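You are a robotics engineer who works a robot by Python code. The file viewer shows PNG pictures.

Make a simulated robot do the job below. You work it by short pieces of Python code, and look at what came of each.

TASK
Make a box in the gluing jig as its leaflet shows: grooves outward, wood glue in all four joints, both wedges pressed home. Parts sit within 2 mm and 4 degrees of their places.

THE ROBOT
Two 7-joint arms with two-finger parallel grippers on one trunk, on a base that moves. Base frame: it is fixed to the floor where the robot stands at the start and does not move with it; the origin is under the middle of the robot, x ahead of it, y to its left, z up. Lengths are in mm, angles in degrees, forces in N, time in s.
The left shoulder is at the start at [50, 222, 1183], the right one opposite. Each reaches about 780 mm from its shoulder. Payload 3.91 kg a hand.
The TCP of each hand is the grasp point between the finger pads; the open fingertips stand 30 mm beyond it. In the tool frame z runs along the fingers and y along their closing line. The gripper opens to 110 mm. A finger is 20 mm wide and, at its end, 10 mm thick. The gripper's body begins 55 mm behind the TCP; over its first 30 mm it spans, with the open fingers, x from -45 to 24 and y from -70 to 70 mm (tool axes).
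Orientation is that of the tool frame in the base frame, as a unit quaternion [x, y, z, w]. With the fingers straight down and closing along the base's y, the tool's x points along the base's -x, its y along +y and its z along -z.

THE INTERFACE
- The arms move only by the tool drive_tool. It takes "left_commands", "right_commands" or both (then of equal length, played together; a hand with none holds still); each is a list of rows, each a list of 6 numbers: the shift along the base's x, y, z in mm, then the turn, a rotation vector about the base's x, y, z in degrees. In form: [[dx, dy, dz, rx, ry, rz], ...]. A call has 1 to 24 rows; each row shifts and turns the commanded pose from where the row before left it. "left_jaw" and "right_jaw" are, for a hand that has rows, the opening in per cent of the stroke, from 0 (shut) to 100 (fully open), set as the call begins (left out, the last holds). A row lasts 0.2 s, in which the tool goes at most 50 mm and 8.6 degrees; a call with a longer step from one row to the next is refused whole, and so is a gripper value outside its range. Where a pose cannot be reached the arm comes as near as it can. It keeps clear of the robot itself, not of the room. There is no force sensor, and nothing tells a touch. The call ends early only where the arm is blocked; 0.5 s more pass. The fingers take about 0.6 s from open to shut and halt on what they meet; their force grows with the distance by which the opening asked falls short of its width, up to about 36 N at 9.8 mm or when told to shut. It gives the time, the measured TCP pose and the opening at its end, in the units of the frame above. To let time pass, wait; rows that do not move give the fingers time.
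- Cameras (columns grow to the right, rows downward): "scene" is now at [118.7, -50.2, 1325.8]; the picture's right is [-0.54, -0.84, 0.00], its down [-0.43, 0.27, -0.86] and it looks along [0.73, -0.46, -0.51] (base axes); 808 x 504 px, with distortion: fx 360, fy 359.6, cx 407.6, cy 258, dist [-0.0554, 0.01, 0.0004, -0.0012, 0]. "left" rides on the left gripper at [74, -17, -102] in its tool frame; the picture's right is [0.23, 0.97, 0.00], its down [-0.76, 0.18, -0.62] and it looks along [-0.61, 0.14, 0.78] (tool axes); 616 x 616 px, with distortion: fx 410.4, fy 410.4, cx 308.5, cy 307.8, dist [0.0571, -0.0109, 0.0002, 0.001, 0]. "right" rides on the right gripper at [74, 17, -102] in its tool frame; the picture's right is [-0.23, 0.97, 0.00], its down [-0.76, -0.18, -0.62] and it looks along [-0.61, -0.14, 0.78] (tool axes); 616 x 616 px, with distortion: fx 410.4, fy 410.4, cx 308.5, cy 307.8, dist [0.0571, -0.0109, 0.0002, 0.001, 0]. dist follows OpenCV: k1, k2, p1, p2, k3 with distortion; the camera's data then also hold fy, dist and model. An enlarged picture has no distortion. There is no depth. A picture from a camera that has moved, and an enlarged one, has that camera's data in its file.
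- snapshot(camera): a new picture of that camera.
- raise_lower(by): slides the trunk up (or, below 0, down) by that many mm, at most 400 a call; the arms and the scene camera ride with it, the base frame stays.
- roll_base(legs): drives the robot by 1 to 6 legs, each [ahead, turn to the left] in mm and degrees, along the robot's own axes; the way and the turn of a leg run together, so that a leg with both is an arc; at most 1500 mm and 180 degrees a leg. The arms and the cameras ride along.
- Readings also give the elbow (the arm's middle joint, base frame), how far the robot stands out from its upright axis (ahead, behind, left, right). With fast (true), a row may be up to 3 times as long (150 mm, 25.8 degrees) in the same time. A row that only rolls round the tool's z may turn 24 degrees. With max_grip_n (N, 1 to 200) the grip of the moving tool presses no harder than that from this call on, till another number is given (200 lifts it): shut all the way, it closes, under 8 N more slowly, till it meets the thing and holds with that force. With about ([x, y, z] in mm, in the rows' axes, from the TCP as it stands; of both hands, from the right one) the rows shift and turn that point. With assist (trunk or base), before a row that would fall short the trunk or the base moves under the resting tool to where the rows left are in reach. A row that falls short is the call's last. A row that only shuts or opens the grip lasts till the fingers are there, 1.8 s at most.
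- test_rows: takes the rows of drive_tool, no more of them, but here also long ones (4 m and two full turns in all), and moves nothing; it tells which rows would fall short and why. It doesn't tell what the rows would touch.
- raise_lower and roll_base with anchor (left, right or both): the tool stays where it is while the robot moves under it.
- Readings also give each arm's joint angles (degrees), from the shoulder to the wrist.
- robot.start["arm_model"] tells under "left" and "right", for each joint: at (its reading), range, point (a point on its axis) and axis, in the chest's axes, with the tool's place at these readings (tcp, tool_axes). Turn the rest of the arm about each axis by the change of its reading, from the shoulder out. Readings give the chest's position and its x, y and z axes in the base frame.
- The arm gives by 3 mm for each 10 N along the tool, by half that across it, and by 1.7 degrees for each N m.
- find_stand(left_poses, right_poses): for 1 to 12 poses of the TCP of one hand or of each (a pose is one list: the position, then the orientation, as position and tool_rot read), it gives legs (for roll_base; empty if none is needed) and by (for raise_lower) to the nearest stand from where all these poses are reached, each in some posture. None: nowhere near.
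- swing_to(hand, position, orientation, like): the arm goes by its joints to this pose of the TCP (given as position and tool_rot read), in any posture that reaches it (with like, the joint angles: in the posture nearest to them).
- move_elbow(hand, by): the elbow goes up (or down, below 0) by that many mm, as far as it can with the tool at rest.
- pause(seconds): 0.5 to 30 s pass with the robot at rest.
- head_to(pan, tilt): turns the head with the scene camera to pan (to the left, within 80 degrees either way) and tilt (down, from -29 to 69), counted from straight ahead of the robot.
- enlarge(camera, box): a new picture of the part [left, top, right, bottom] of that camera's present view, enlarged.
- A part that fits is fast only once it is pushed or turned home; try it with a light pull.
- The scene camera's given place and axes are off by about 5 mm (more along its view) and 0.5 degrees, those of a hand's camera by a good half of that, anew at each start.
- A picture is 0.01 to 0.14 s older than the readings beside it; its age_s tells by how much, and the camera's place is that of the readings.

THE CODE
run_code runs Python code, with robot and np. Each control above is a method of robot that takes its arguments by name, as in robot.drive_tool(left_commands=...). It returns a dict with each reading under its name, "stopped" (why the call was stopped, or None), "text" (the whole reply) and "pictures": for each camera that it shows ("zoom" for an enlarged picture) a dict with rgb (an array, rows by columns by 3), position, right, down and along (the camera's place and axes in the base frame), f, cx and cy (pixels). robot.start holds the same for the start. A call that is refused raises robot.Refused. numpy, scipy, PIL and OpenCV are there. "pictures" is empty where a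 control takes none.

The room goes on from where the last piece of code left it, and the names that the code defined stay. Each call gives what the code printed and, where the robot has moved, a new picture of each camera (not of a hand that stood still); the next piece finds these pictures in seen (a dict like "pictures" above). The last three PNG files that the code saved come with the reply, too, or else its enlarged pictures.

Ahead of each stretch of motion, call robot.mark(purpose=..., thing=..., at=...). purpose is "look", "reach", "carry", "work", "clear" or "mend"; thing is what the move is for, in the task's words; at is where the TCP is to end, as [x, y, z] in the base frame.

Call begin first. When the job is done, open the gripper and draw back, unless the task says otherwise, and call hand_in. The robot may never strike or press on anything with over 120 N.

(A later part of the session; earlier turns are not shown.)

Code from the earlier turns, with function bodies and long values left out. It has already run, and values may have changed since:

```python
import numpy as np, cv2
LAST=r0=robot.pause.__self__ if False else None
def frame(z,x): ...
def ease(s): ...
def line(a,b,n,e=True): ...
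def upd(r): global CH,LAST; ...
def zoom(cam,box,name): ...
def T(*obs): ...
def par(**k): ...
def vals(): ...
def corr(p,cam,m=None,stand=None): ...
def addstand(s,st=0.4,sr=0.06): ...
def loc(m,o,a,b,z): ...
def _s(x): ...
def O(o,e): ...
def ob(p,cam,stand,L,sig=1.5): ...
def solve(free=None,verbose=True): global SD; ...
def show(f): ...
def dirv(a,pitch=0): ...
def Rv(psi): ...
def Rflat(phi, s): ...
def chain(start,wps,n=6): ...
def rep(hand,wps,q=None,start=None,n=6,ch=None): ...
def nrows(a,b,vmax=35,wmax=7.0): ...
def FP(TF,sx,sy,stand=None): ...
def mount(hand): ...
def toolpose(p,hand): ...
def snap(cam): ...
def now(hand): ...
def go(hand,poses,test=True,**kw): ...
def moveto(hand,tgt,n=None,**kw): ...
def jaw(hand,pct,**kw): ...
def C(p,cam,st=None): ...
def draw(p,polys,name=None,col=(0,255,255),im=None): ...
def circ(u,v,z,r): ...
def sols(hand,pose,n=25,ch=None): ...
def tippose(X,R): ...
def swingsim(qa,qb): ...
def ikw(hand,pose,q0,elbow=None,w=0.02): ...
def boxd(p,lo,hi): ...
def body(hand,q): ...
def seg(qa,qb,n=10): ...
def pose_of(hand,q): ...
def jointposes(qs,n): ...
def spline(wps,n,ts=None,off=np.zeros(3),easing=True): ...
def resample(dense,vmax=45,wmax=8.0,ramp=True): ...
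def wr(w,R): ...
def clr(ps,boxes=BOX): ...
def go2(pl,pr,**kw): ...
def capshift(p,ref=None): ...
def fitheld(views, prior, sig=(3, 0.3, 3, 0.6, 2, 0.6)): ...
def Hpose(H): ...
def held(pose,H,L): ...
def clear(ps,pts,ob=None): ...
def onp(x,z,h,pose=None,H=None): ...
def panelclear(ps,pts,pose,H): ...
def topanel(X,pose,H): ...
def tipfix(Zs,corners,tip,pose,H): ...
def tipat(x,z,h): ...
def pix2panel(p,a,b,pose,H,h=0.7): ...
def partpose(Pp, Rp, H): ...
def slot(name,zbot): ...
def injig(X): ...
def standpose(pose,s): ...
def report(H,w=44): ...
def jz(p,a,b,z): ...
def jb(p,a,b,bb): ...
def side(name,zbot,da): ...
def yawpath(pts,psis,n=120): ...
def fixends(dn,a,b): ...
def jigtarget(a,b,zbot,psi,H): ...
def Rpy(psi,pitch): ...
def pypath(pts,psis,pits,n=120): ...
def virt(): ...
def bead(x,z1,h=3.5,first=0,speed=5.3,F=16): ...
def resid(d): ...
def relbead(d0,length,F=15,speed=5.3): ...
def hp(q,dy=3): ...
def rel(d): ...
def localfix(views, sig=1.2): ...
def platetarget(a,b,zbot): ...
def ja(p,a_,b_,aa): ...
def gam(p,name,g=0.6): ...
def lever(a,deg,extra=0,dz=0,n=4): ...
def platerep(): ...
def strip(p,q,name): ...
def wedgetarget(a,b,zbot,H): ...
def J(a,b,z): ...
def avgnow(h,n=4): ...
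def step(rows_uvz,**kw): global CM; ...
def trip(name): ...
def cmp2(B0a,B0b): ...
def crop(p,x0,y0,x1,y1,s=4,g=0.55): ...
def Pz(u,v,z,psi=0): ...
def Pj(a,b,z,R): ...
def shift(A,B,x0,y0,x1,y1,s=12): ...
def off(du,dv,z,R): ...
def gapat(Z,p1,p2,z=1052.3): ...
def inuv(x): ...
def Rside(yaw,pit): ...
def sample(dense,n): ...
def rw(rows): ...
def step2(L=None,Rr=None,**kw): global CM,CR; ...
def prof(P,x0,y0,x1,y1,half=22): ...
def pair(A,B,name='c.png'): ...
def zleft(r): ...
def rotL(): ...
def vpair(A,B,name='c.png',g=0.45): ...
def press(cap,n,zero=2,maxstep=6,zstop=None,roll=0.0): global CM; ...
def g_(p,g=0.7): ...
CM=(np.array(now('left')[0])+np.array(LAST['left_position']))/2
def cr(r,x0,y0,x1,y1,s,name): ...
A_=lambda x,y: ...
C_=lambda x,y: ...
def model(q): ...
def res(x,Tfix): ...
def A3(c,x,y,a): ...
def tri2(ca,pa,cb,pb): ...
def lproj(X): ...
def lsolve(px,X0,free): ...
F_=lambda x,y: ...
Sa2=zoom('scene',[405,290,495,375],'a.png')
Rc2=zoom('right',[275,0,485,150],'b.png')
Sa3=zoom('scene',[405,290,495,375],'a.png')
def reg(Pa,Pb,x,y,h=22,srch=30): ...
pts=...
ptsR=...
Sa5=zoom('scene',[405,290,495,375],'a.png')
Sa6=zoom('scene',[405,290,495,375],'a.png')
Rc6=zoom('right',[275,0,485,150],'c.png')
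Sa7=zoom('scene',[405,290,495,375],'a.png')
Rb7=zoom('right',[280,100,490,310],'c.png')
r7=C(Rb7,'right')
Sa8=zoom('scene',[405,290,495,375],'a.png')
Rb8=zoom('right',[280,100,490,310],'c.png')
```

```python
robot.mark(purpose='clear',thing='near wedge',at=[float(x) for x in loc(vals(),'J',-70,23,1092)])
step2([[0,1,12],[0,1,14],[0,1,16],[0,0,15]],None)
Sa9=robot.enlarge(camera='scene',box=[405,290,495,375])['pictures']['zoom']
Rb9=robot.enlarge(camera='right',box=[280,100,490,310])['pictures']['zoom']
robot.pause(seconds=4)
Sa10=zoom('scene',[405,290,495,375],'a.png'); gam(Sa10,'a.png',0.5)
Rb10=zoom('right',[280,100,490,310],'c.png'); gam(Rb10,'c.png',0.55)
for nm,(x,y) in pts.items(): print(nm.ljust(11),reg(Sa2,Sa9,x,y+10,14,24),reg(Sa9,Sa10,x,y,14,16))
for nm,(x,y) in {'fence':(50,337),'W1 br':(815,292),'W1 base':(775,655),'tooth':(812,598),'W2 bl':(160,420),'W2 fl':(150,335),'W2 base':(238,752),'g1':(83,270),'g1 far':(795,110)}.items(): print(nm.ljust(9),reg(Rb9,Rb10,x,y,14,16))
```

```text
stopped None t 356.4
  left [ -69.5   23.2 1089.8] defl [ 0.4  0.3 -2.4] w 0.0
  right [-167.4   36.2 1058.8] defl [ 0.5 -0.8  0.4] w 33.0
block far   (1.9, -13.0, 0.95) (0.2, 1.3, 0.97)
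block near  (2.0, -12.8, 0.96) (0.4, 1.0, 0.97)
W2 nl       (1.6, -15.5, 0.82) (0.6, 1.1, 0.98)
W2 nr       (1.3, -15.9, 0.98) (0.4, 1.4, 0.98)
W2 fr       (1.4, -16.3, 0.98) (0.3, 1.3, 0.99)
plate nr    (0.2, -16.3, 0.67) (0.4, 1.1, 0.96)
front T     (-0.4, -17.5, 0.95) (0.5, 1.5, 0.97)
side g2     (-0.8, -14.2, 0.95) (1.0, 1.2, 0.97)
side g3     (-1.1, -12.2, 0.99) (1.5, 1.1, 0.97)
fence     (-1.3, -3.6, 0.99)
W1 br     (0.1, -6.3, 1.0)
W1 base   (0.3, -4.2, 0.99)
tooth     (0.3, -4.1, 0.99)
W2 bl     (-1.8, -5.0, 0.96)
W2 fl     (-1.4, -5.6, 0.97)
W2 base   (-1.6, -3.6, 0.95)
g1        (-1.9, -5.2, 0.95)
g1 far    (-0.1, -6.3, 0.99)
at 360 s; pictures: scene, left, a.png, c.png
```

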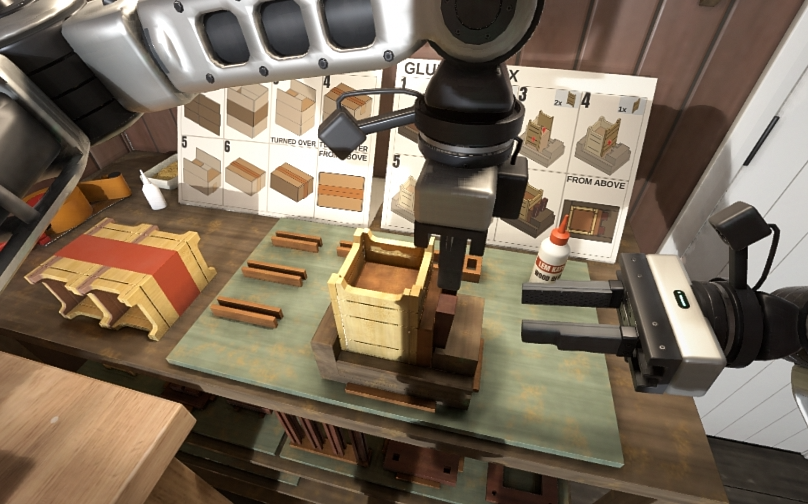

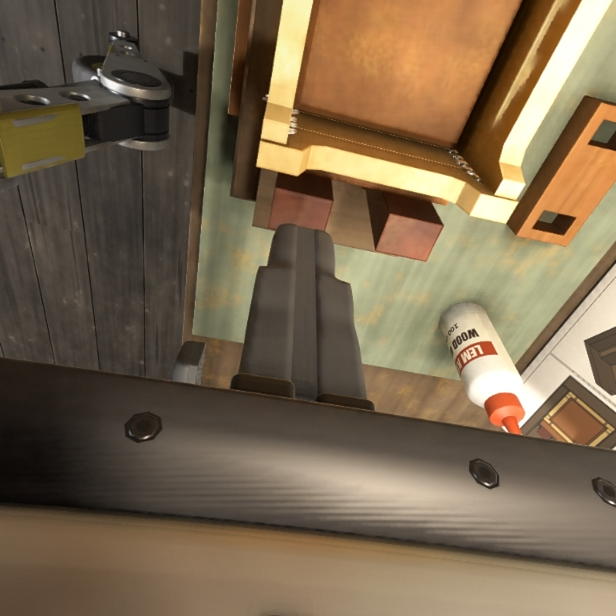

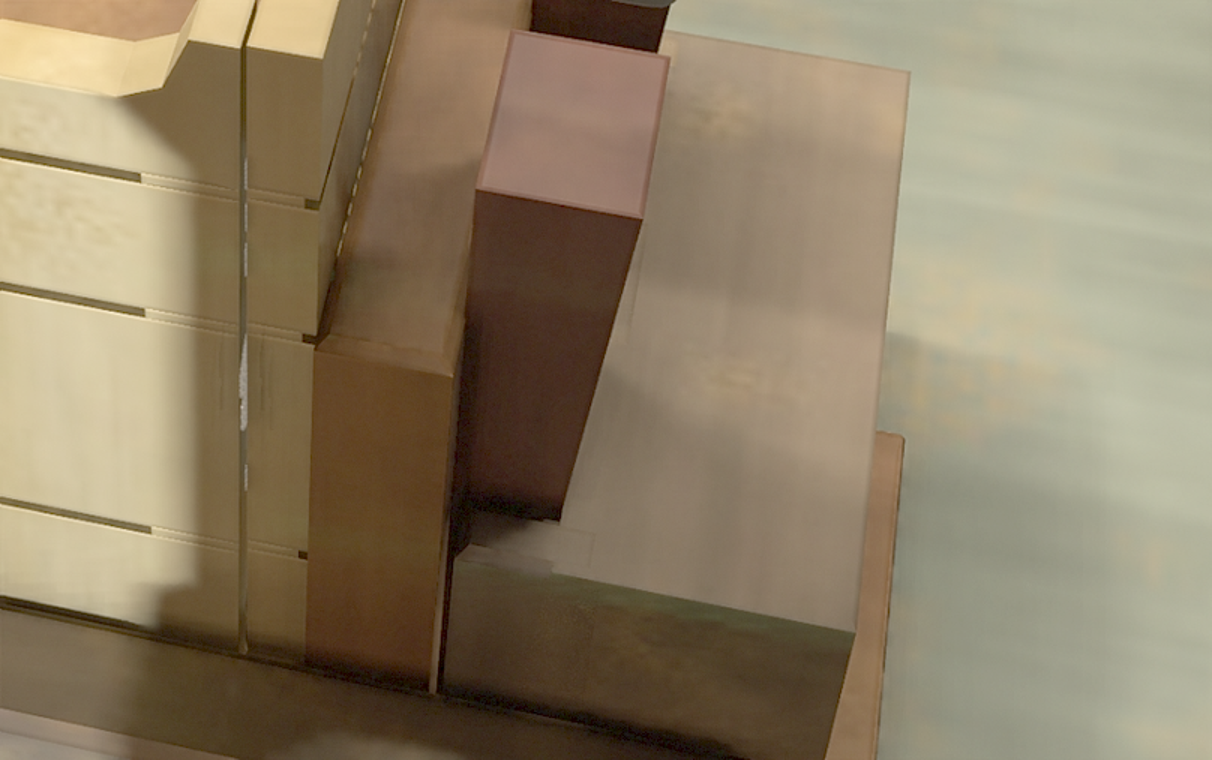

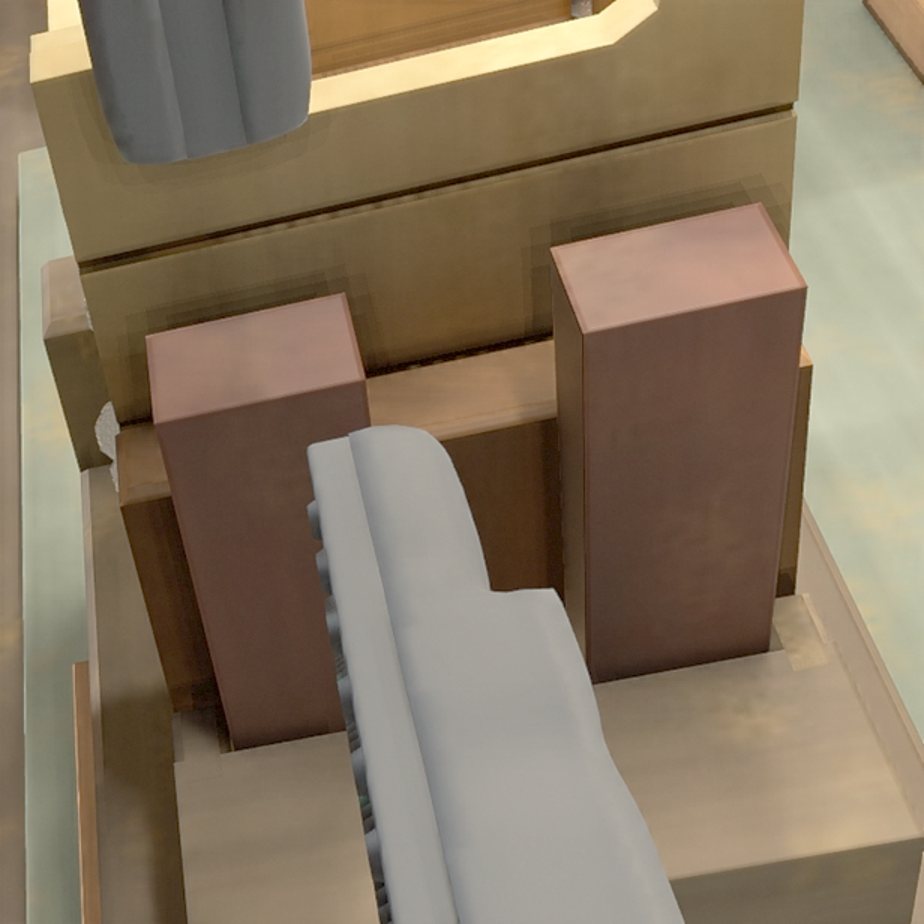

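```python
print(injig(CM))
robot.mark(purpose='mend',thing='front panel',at=[float(x) for x in loc(vals(),'J',-41,0,1072)])
step2([[5,-5,0],[10,-9,0],[9,-7,-2],[5,-2,-7],[0,-0.3,-9],[0,-0.6,-9],[0,-0.7,-9],[0,-0.6,-8]]+[[0,0,0]]*11,None)
print(injig(CM),injig(now('left')[0]),rotL())
Sa11=zoom('scene',[405,290,495,375],'a.png'); gam(Sa11,'a.png',0.5)
for nm,(x,y) in pts.items(): print(nm.ljust(11),reg(Sa3,Sa5,x,y,14,16),reg(Sa3,Sa11,x,y,14,16))
```

```text
[ -69.94   22.89 1092.15]
stopped stopped in row 10 (left hand): the arm was blocked; the commanded pose is now the measured one t 362.9
  left [ -41.4   -3.4 1074. ] defl [-0.4 -1.  25.9] w 0.0
  right [-168.    36.8 1057.7] defl [-0.1 -0.2 -0.6] w 33.0
[ -41.04   -2.42 1048.15] [ -41.26   -3.4  1074.12] [-0.66  0.48  0.27]
block far   (-0.1, -1.1, 0.98) (0.3, 0.6, 0.96)
block near  (-0.1, -0.6, 0.98) (-0.3, 7.8, 0.99)
W2 nl       (2.6, -6.2, 0.96) (-6.2, 5.2, 0.92)
W2 nr       (2.5, -6.6, 0.97) (-4.2, 5.3, 0.97)
W2 fr       (1.9, -6.2, 0.96) (-3.3, 2.8, 0.99)
plate nr    (1.4, -1.2, 0.92) (-5.8, 5.1, 0.94)
front T     (2.3, 1.6, 0.98) (-10.2, 3.0, 0.97)
side g2     (2.0, 1.0, 0.97) (-10.0, 4.6, 0.99)
side g3     (-0.8, 0.2, 0.97) (-6.3, 5.8, 0.97)
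at 363 s; pictures: scene, left, a.png
```

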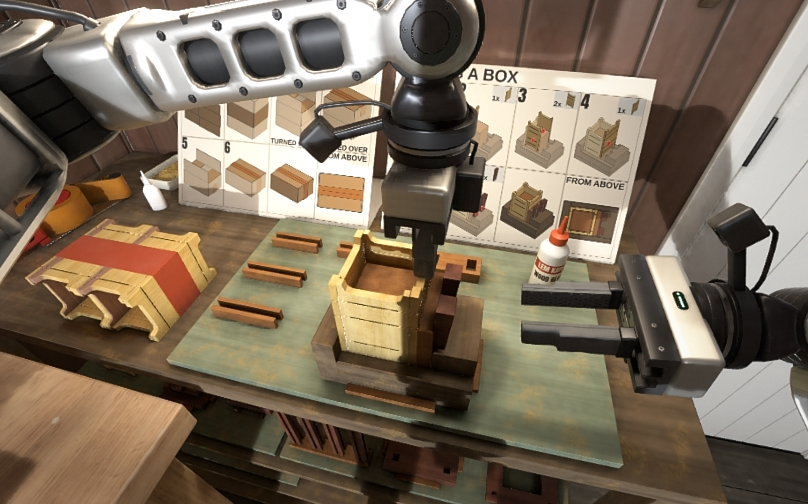

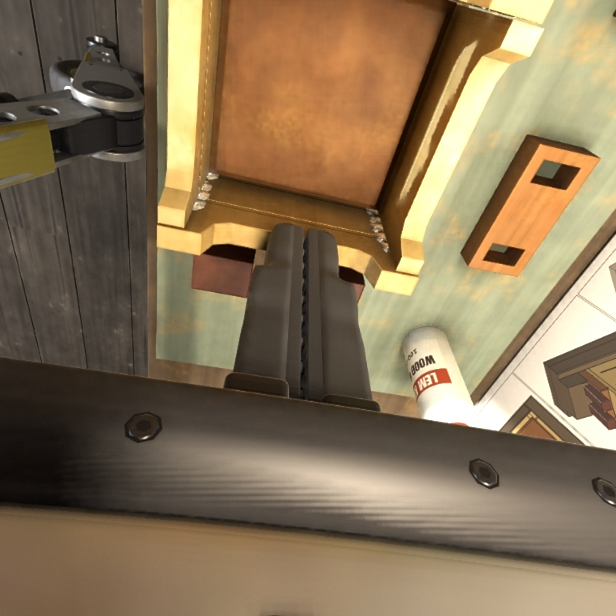

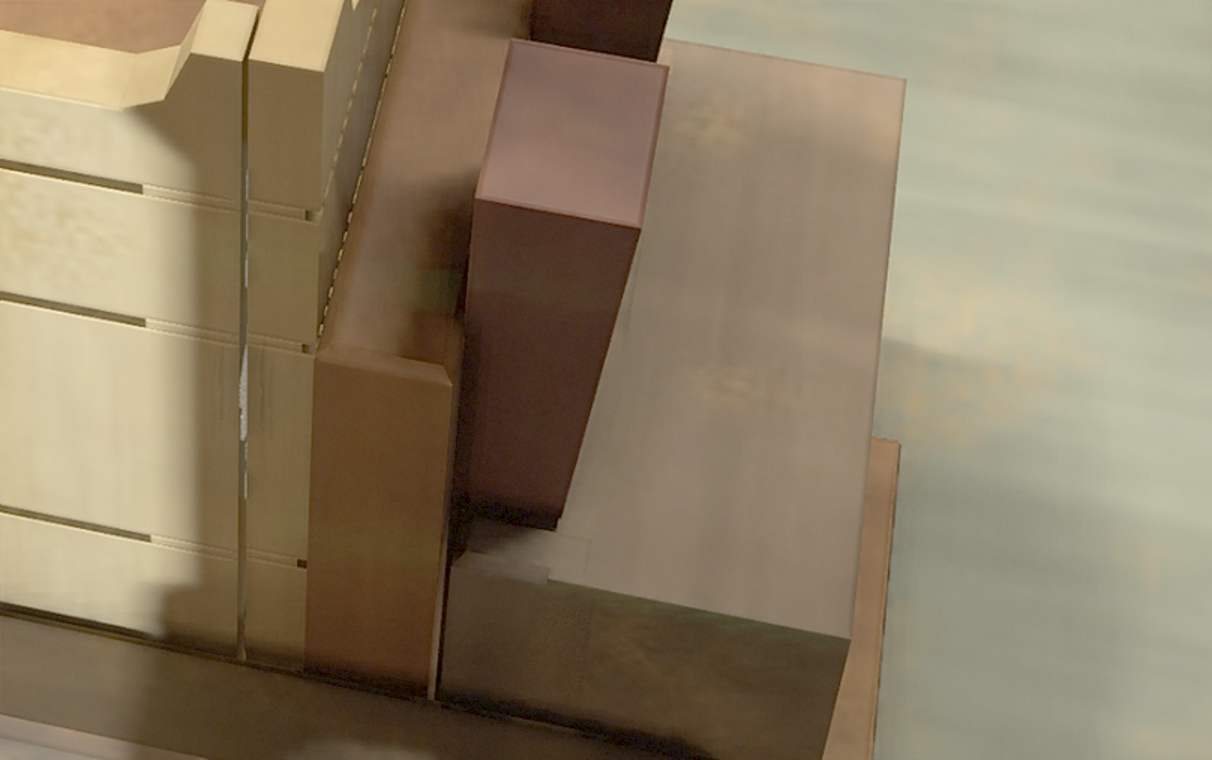

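```python
def rel(Pa,Pb,dy=10):
    out={}
    for nm,(x,y) in pts.items(): out[nm]=reg(Pa,Pb,x-4,y+dy,14,24)
    return out
for P in (Sa6,Sa10,Sa11):
    o=rel(Sa2,P); print({k:v[:2] for k,v in o.items()})
r=robot.snapshot(camera='left'); print(r['text'][:600])
```

```text
{'block far': (-0.5, -0.1), 'block near': (-0.5, -0.3), 'W2 nl': (4.6, -6.8), 'W2 nr': (4.7, -6.7), 'W2 fr': (4.3, -7.1), 'plate nr': (2.9, -1.3), 'front T': (3.8, 3.1), 'side g2': (3.7, 2.5), 'side g3': (0.8, 1.7)}
{'block far': (2.2, -11.8), 'block near': (2.5, -11.9), 'W2 nl': (1.4, -14.5), 'W2 nr': (1.7, -14.6), 'W2 fr': (1.6, -14.7), 'plate nr': (-3.0, 33.8), 'front T': (0.1, -15.9), 'side g2': (-1.2, -13.3), 'side g3': (-2.1, -11.5)}
{'block far': (-2.1, -4.7), 'block near': (-2.2, -5.4), 'W2 nl': (0.0, -5.6), 'W2 nr': (0.4, -5.5), 'W2 fr': (0.4, -5.3), 'plate nr': (-0.0, -5.7), 'front T': (1.2, -2.9), 'side g2': (-0.2, -3.0), 'side g3': (-1.5, -3.0)}
taken
at 363 s; pictures: none, as the robot has not moved
```

```python
CM=(np.array(now('left')[0])+np.array(LAST['left_position']))/2
robot.mark(purpose='clear',thing='box',at=[float(x) for x in loc(vals(),'J',85,45,1140)])
step2([[0,0,12],[2,1,18]],[[-4,1,2],[-8,3,5]])
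step2([[12,5,16],[26,10,11],[34,13,6],[30,11,2],[16,6,1],[6,2,0]],[[-10,5,7],[-10,6,7],[-8,5,6],[-5,3,3],[-3,1,2],[0,0,0]],left_jaw=100,right_jaw=100)
Sa12=zoom('scene',[405,290,495,375],'a.png'); gam(Sa12,'a.png',0.5)
print({k:v[:2] for k,v in rel(Sa2,Sa12).items()})
```

```text
stopped None t 363.9
  left [ -39.    -3.2 1104.9] defl [ 0.4 -0.8  0.9] w 0.0
  right [-178.6   40.1 1063.8] defl [ 1.4 -1.  -1.5] w 33.0
stopped None t 365.8
  left [  84.6   44.  1141.4] defl [-0.2 -0.   1.4] w 110.0
  right [-215.1   61.3 1088.9] defl [ 0.7  0.1 -1.4] w 110.1
{'block far': (-0.5, 0.5), 'block near': (-0.5, 0.8), 'W2 nl': (2.3, 1.0), 'W2 nr': (1.2, 0.4), 'W2 fr': (1.4, -0.0), 'plate nr': (-1.3, 32.2), 'front T': (1.2, 2.4), 'side g2': (0.6, 1.5), 'side g3': (0.6, 1.2)}
at 366 s; pictures: scene, right, left, a.png
```

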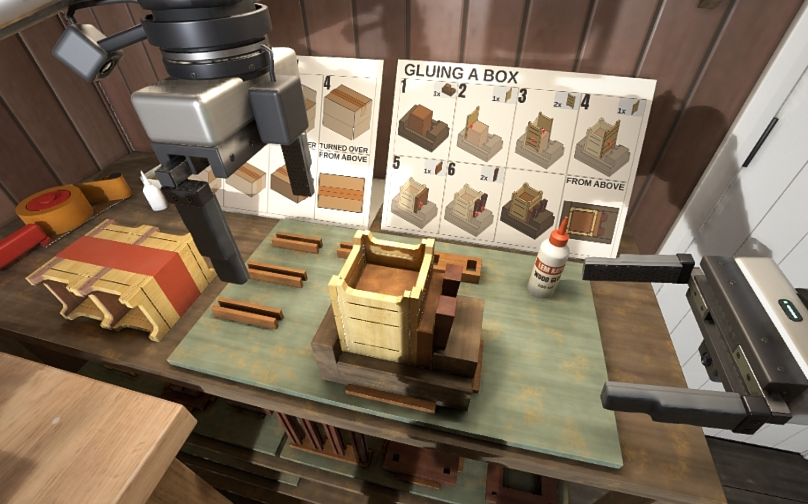

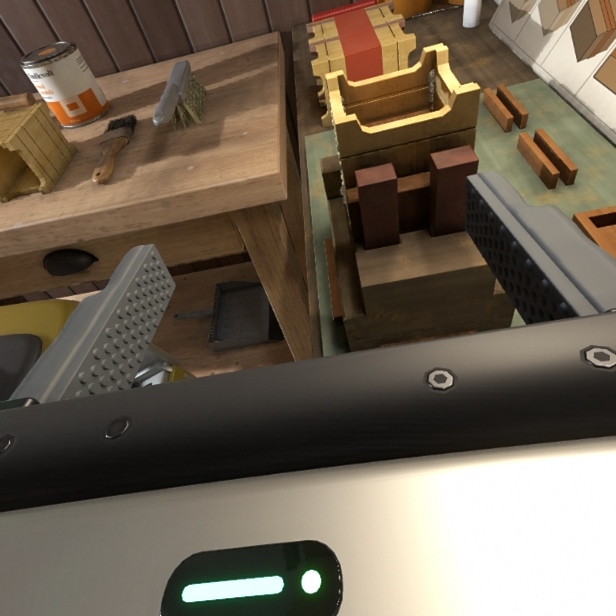

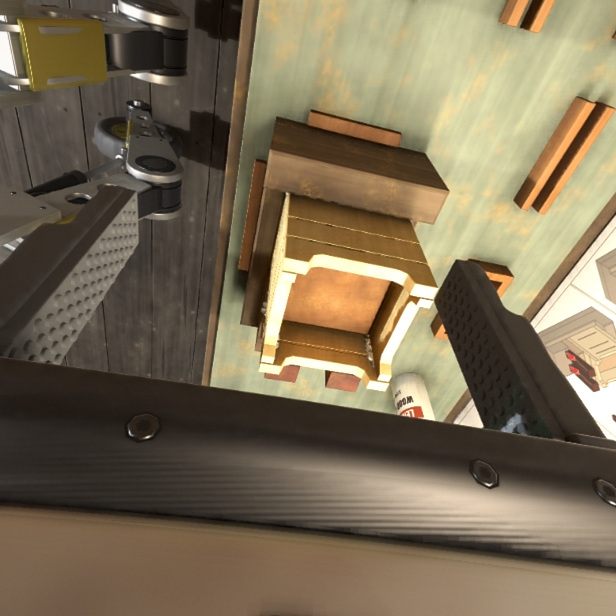

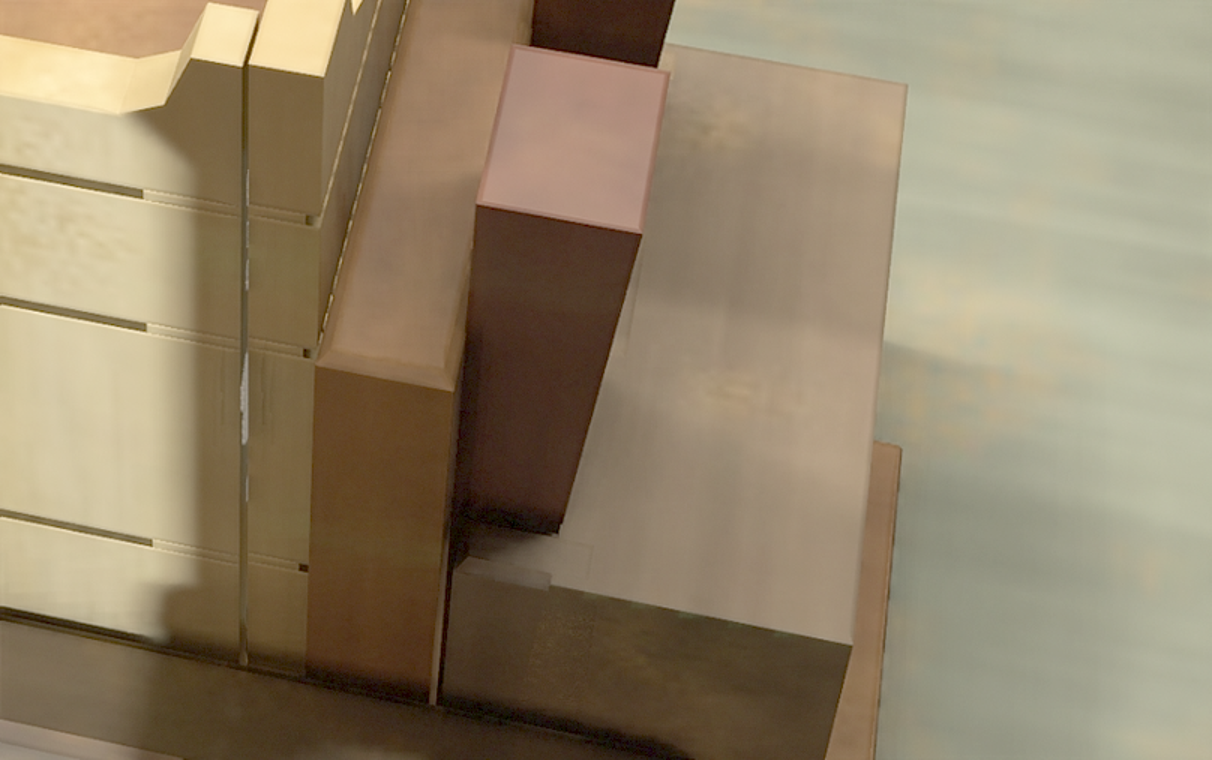

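```python
robot.pause(seconds=3)
Sa13=robot.enlarge(camera='scene',box=[405,290,495,375])['pictures']['zoom']
print({k:v[:2] for k,v in rel(Sa12,Sa13).items()})
F1=zoom('scene',[300,170,630,420],'a.png'); gam(F1,'a.png',0.75)
F2=zoom('right',[310,30,520,280],'b.png'); gam(F2,'b.png',0.7)
F3=zoom('left',[230,170,460,400],'c.png'); gam(F3,'c.png',0.9)
```

```text
{'block far': (-0.0, 0.0), 'block near': (-0.0, 0.0), 'W2 nl': (-0.0, -0.0), 'W2 nr': (0.0, 0.0), 'W2 fr': (-0.0, 0.0), 'plate nr': (-0.0, 0.0), 'front T': (-0.0, 0.0), 'side g2': (-0.0, 0.0), 'side g3': (-0.0, 0.0)}
at 369 s; pictures: scene, a.png, b.png, c.png
```

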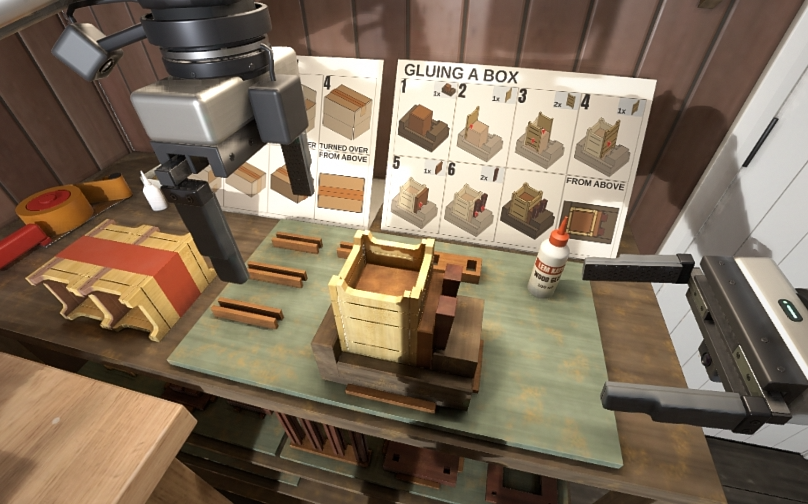

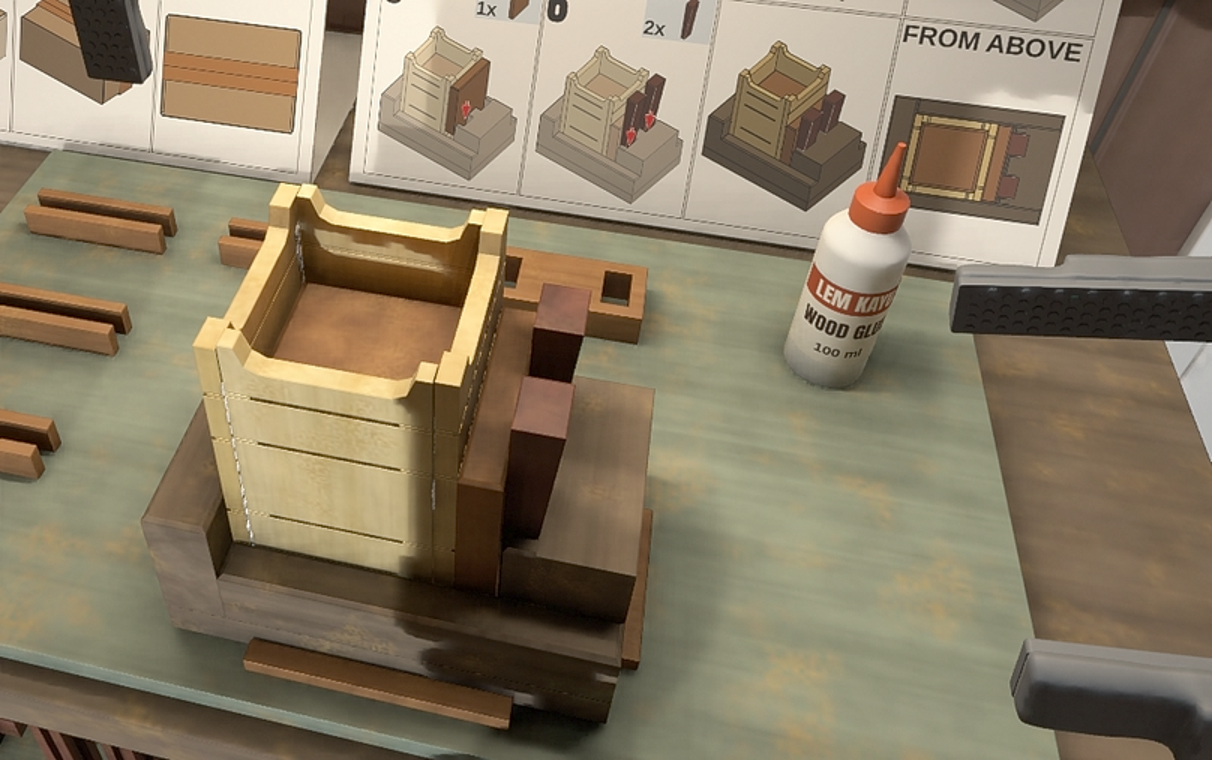

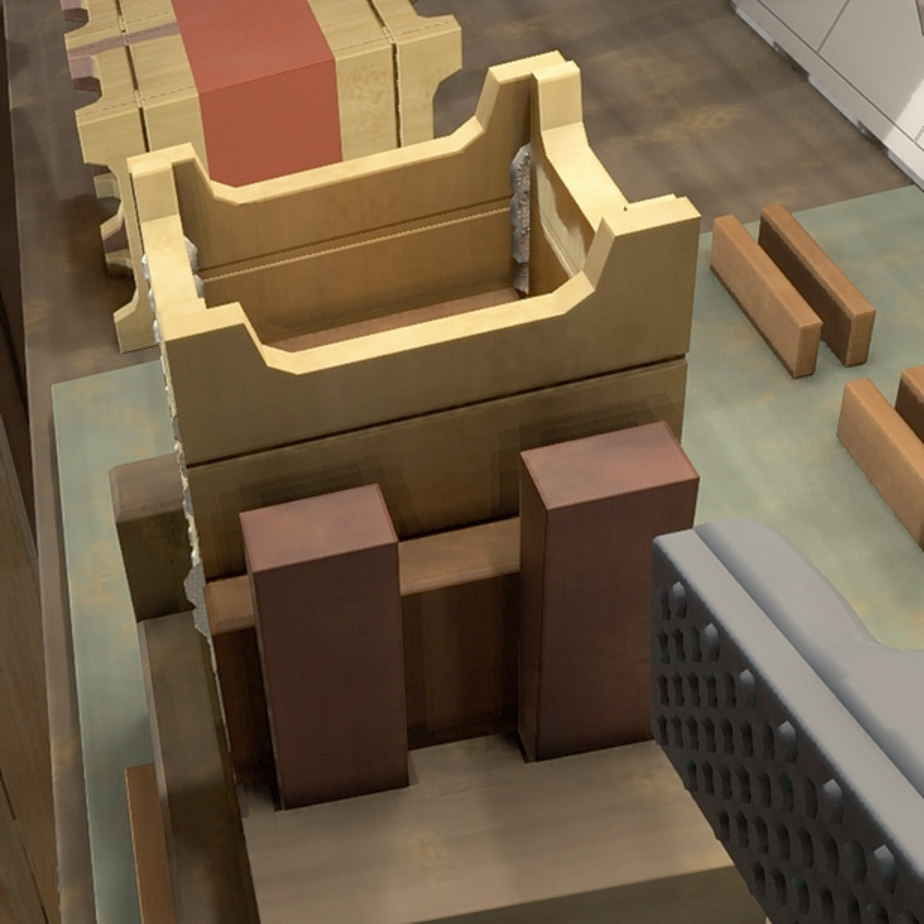

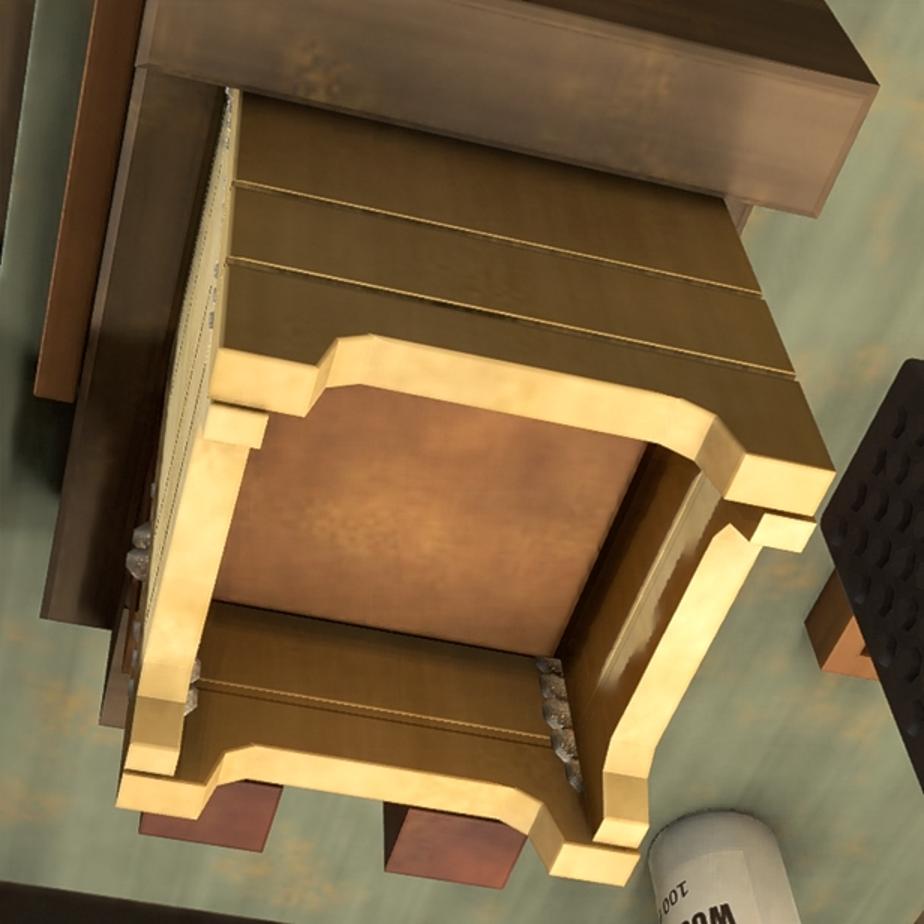

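Request:
hand_in()

```text
Handed in.
```

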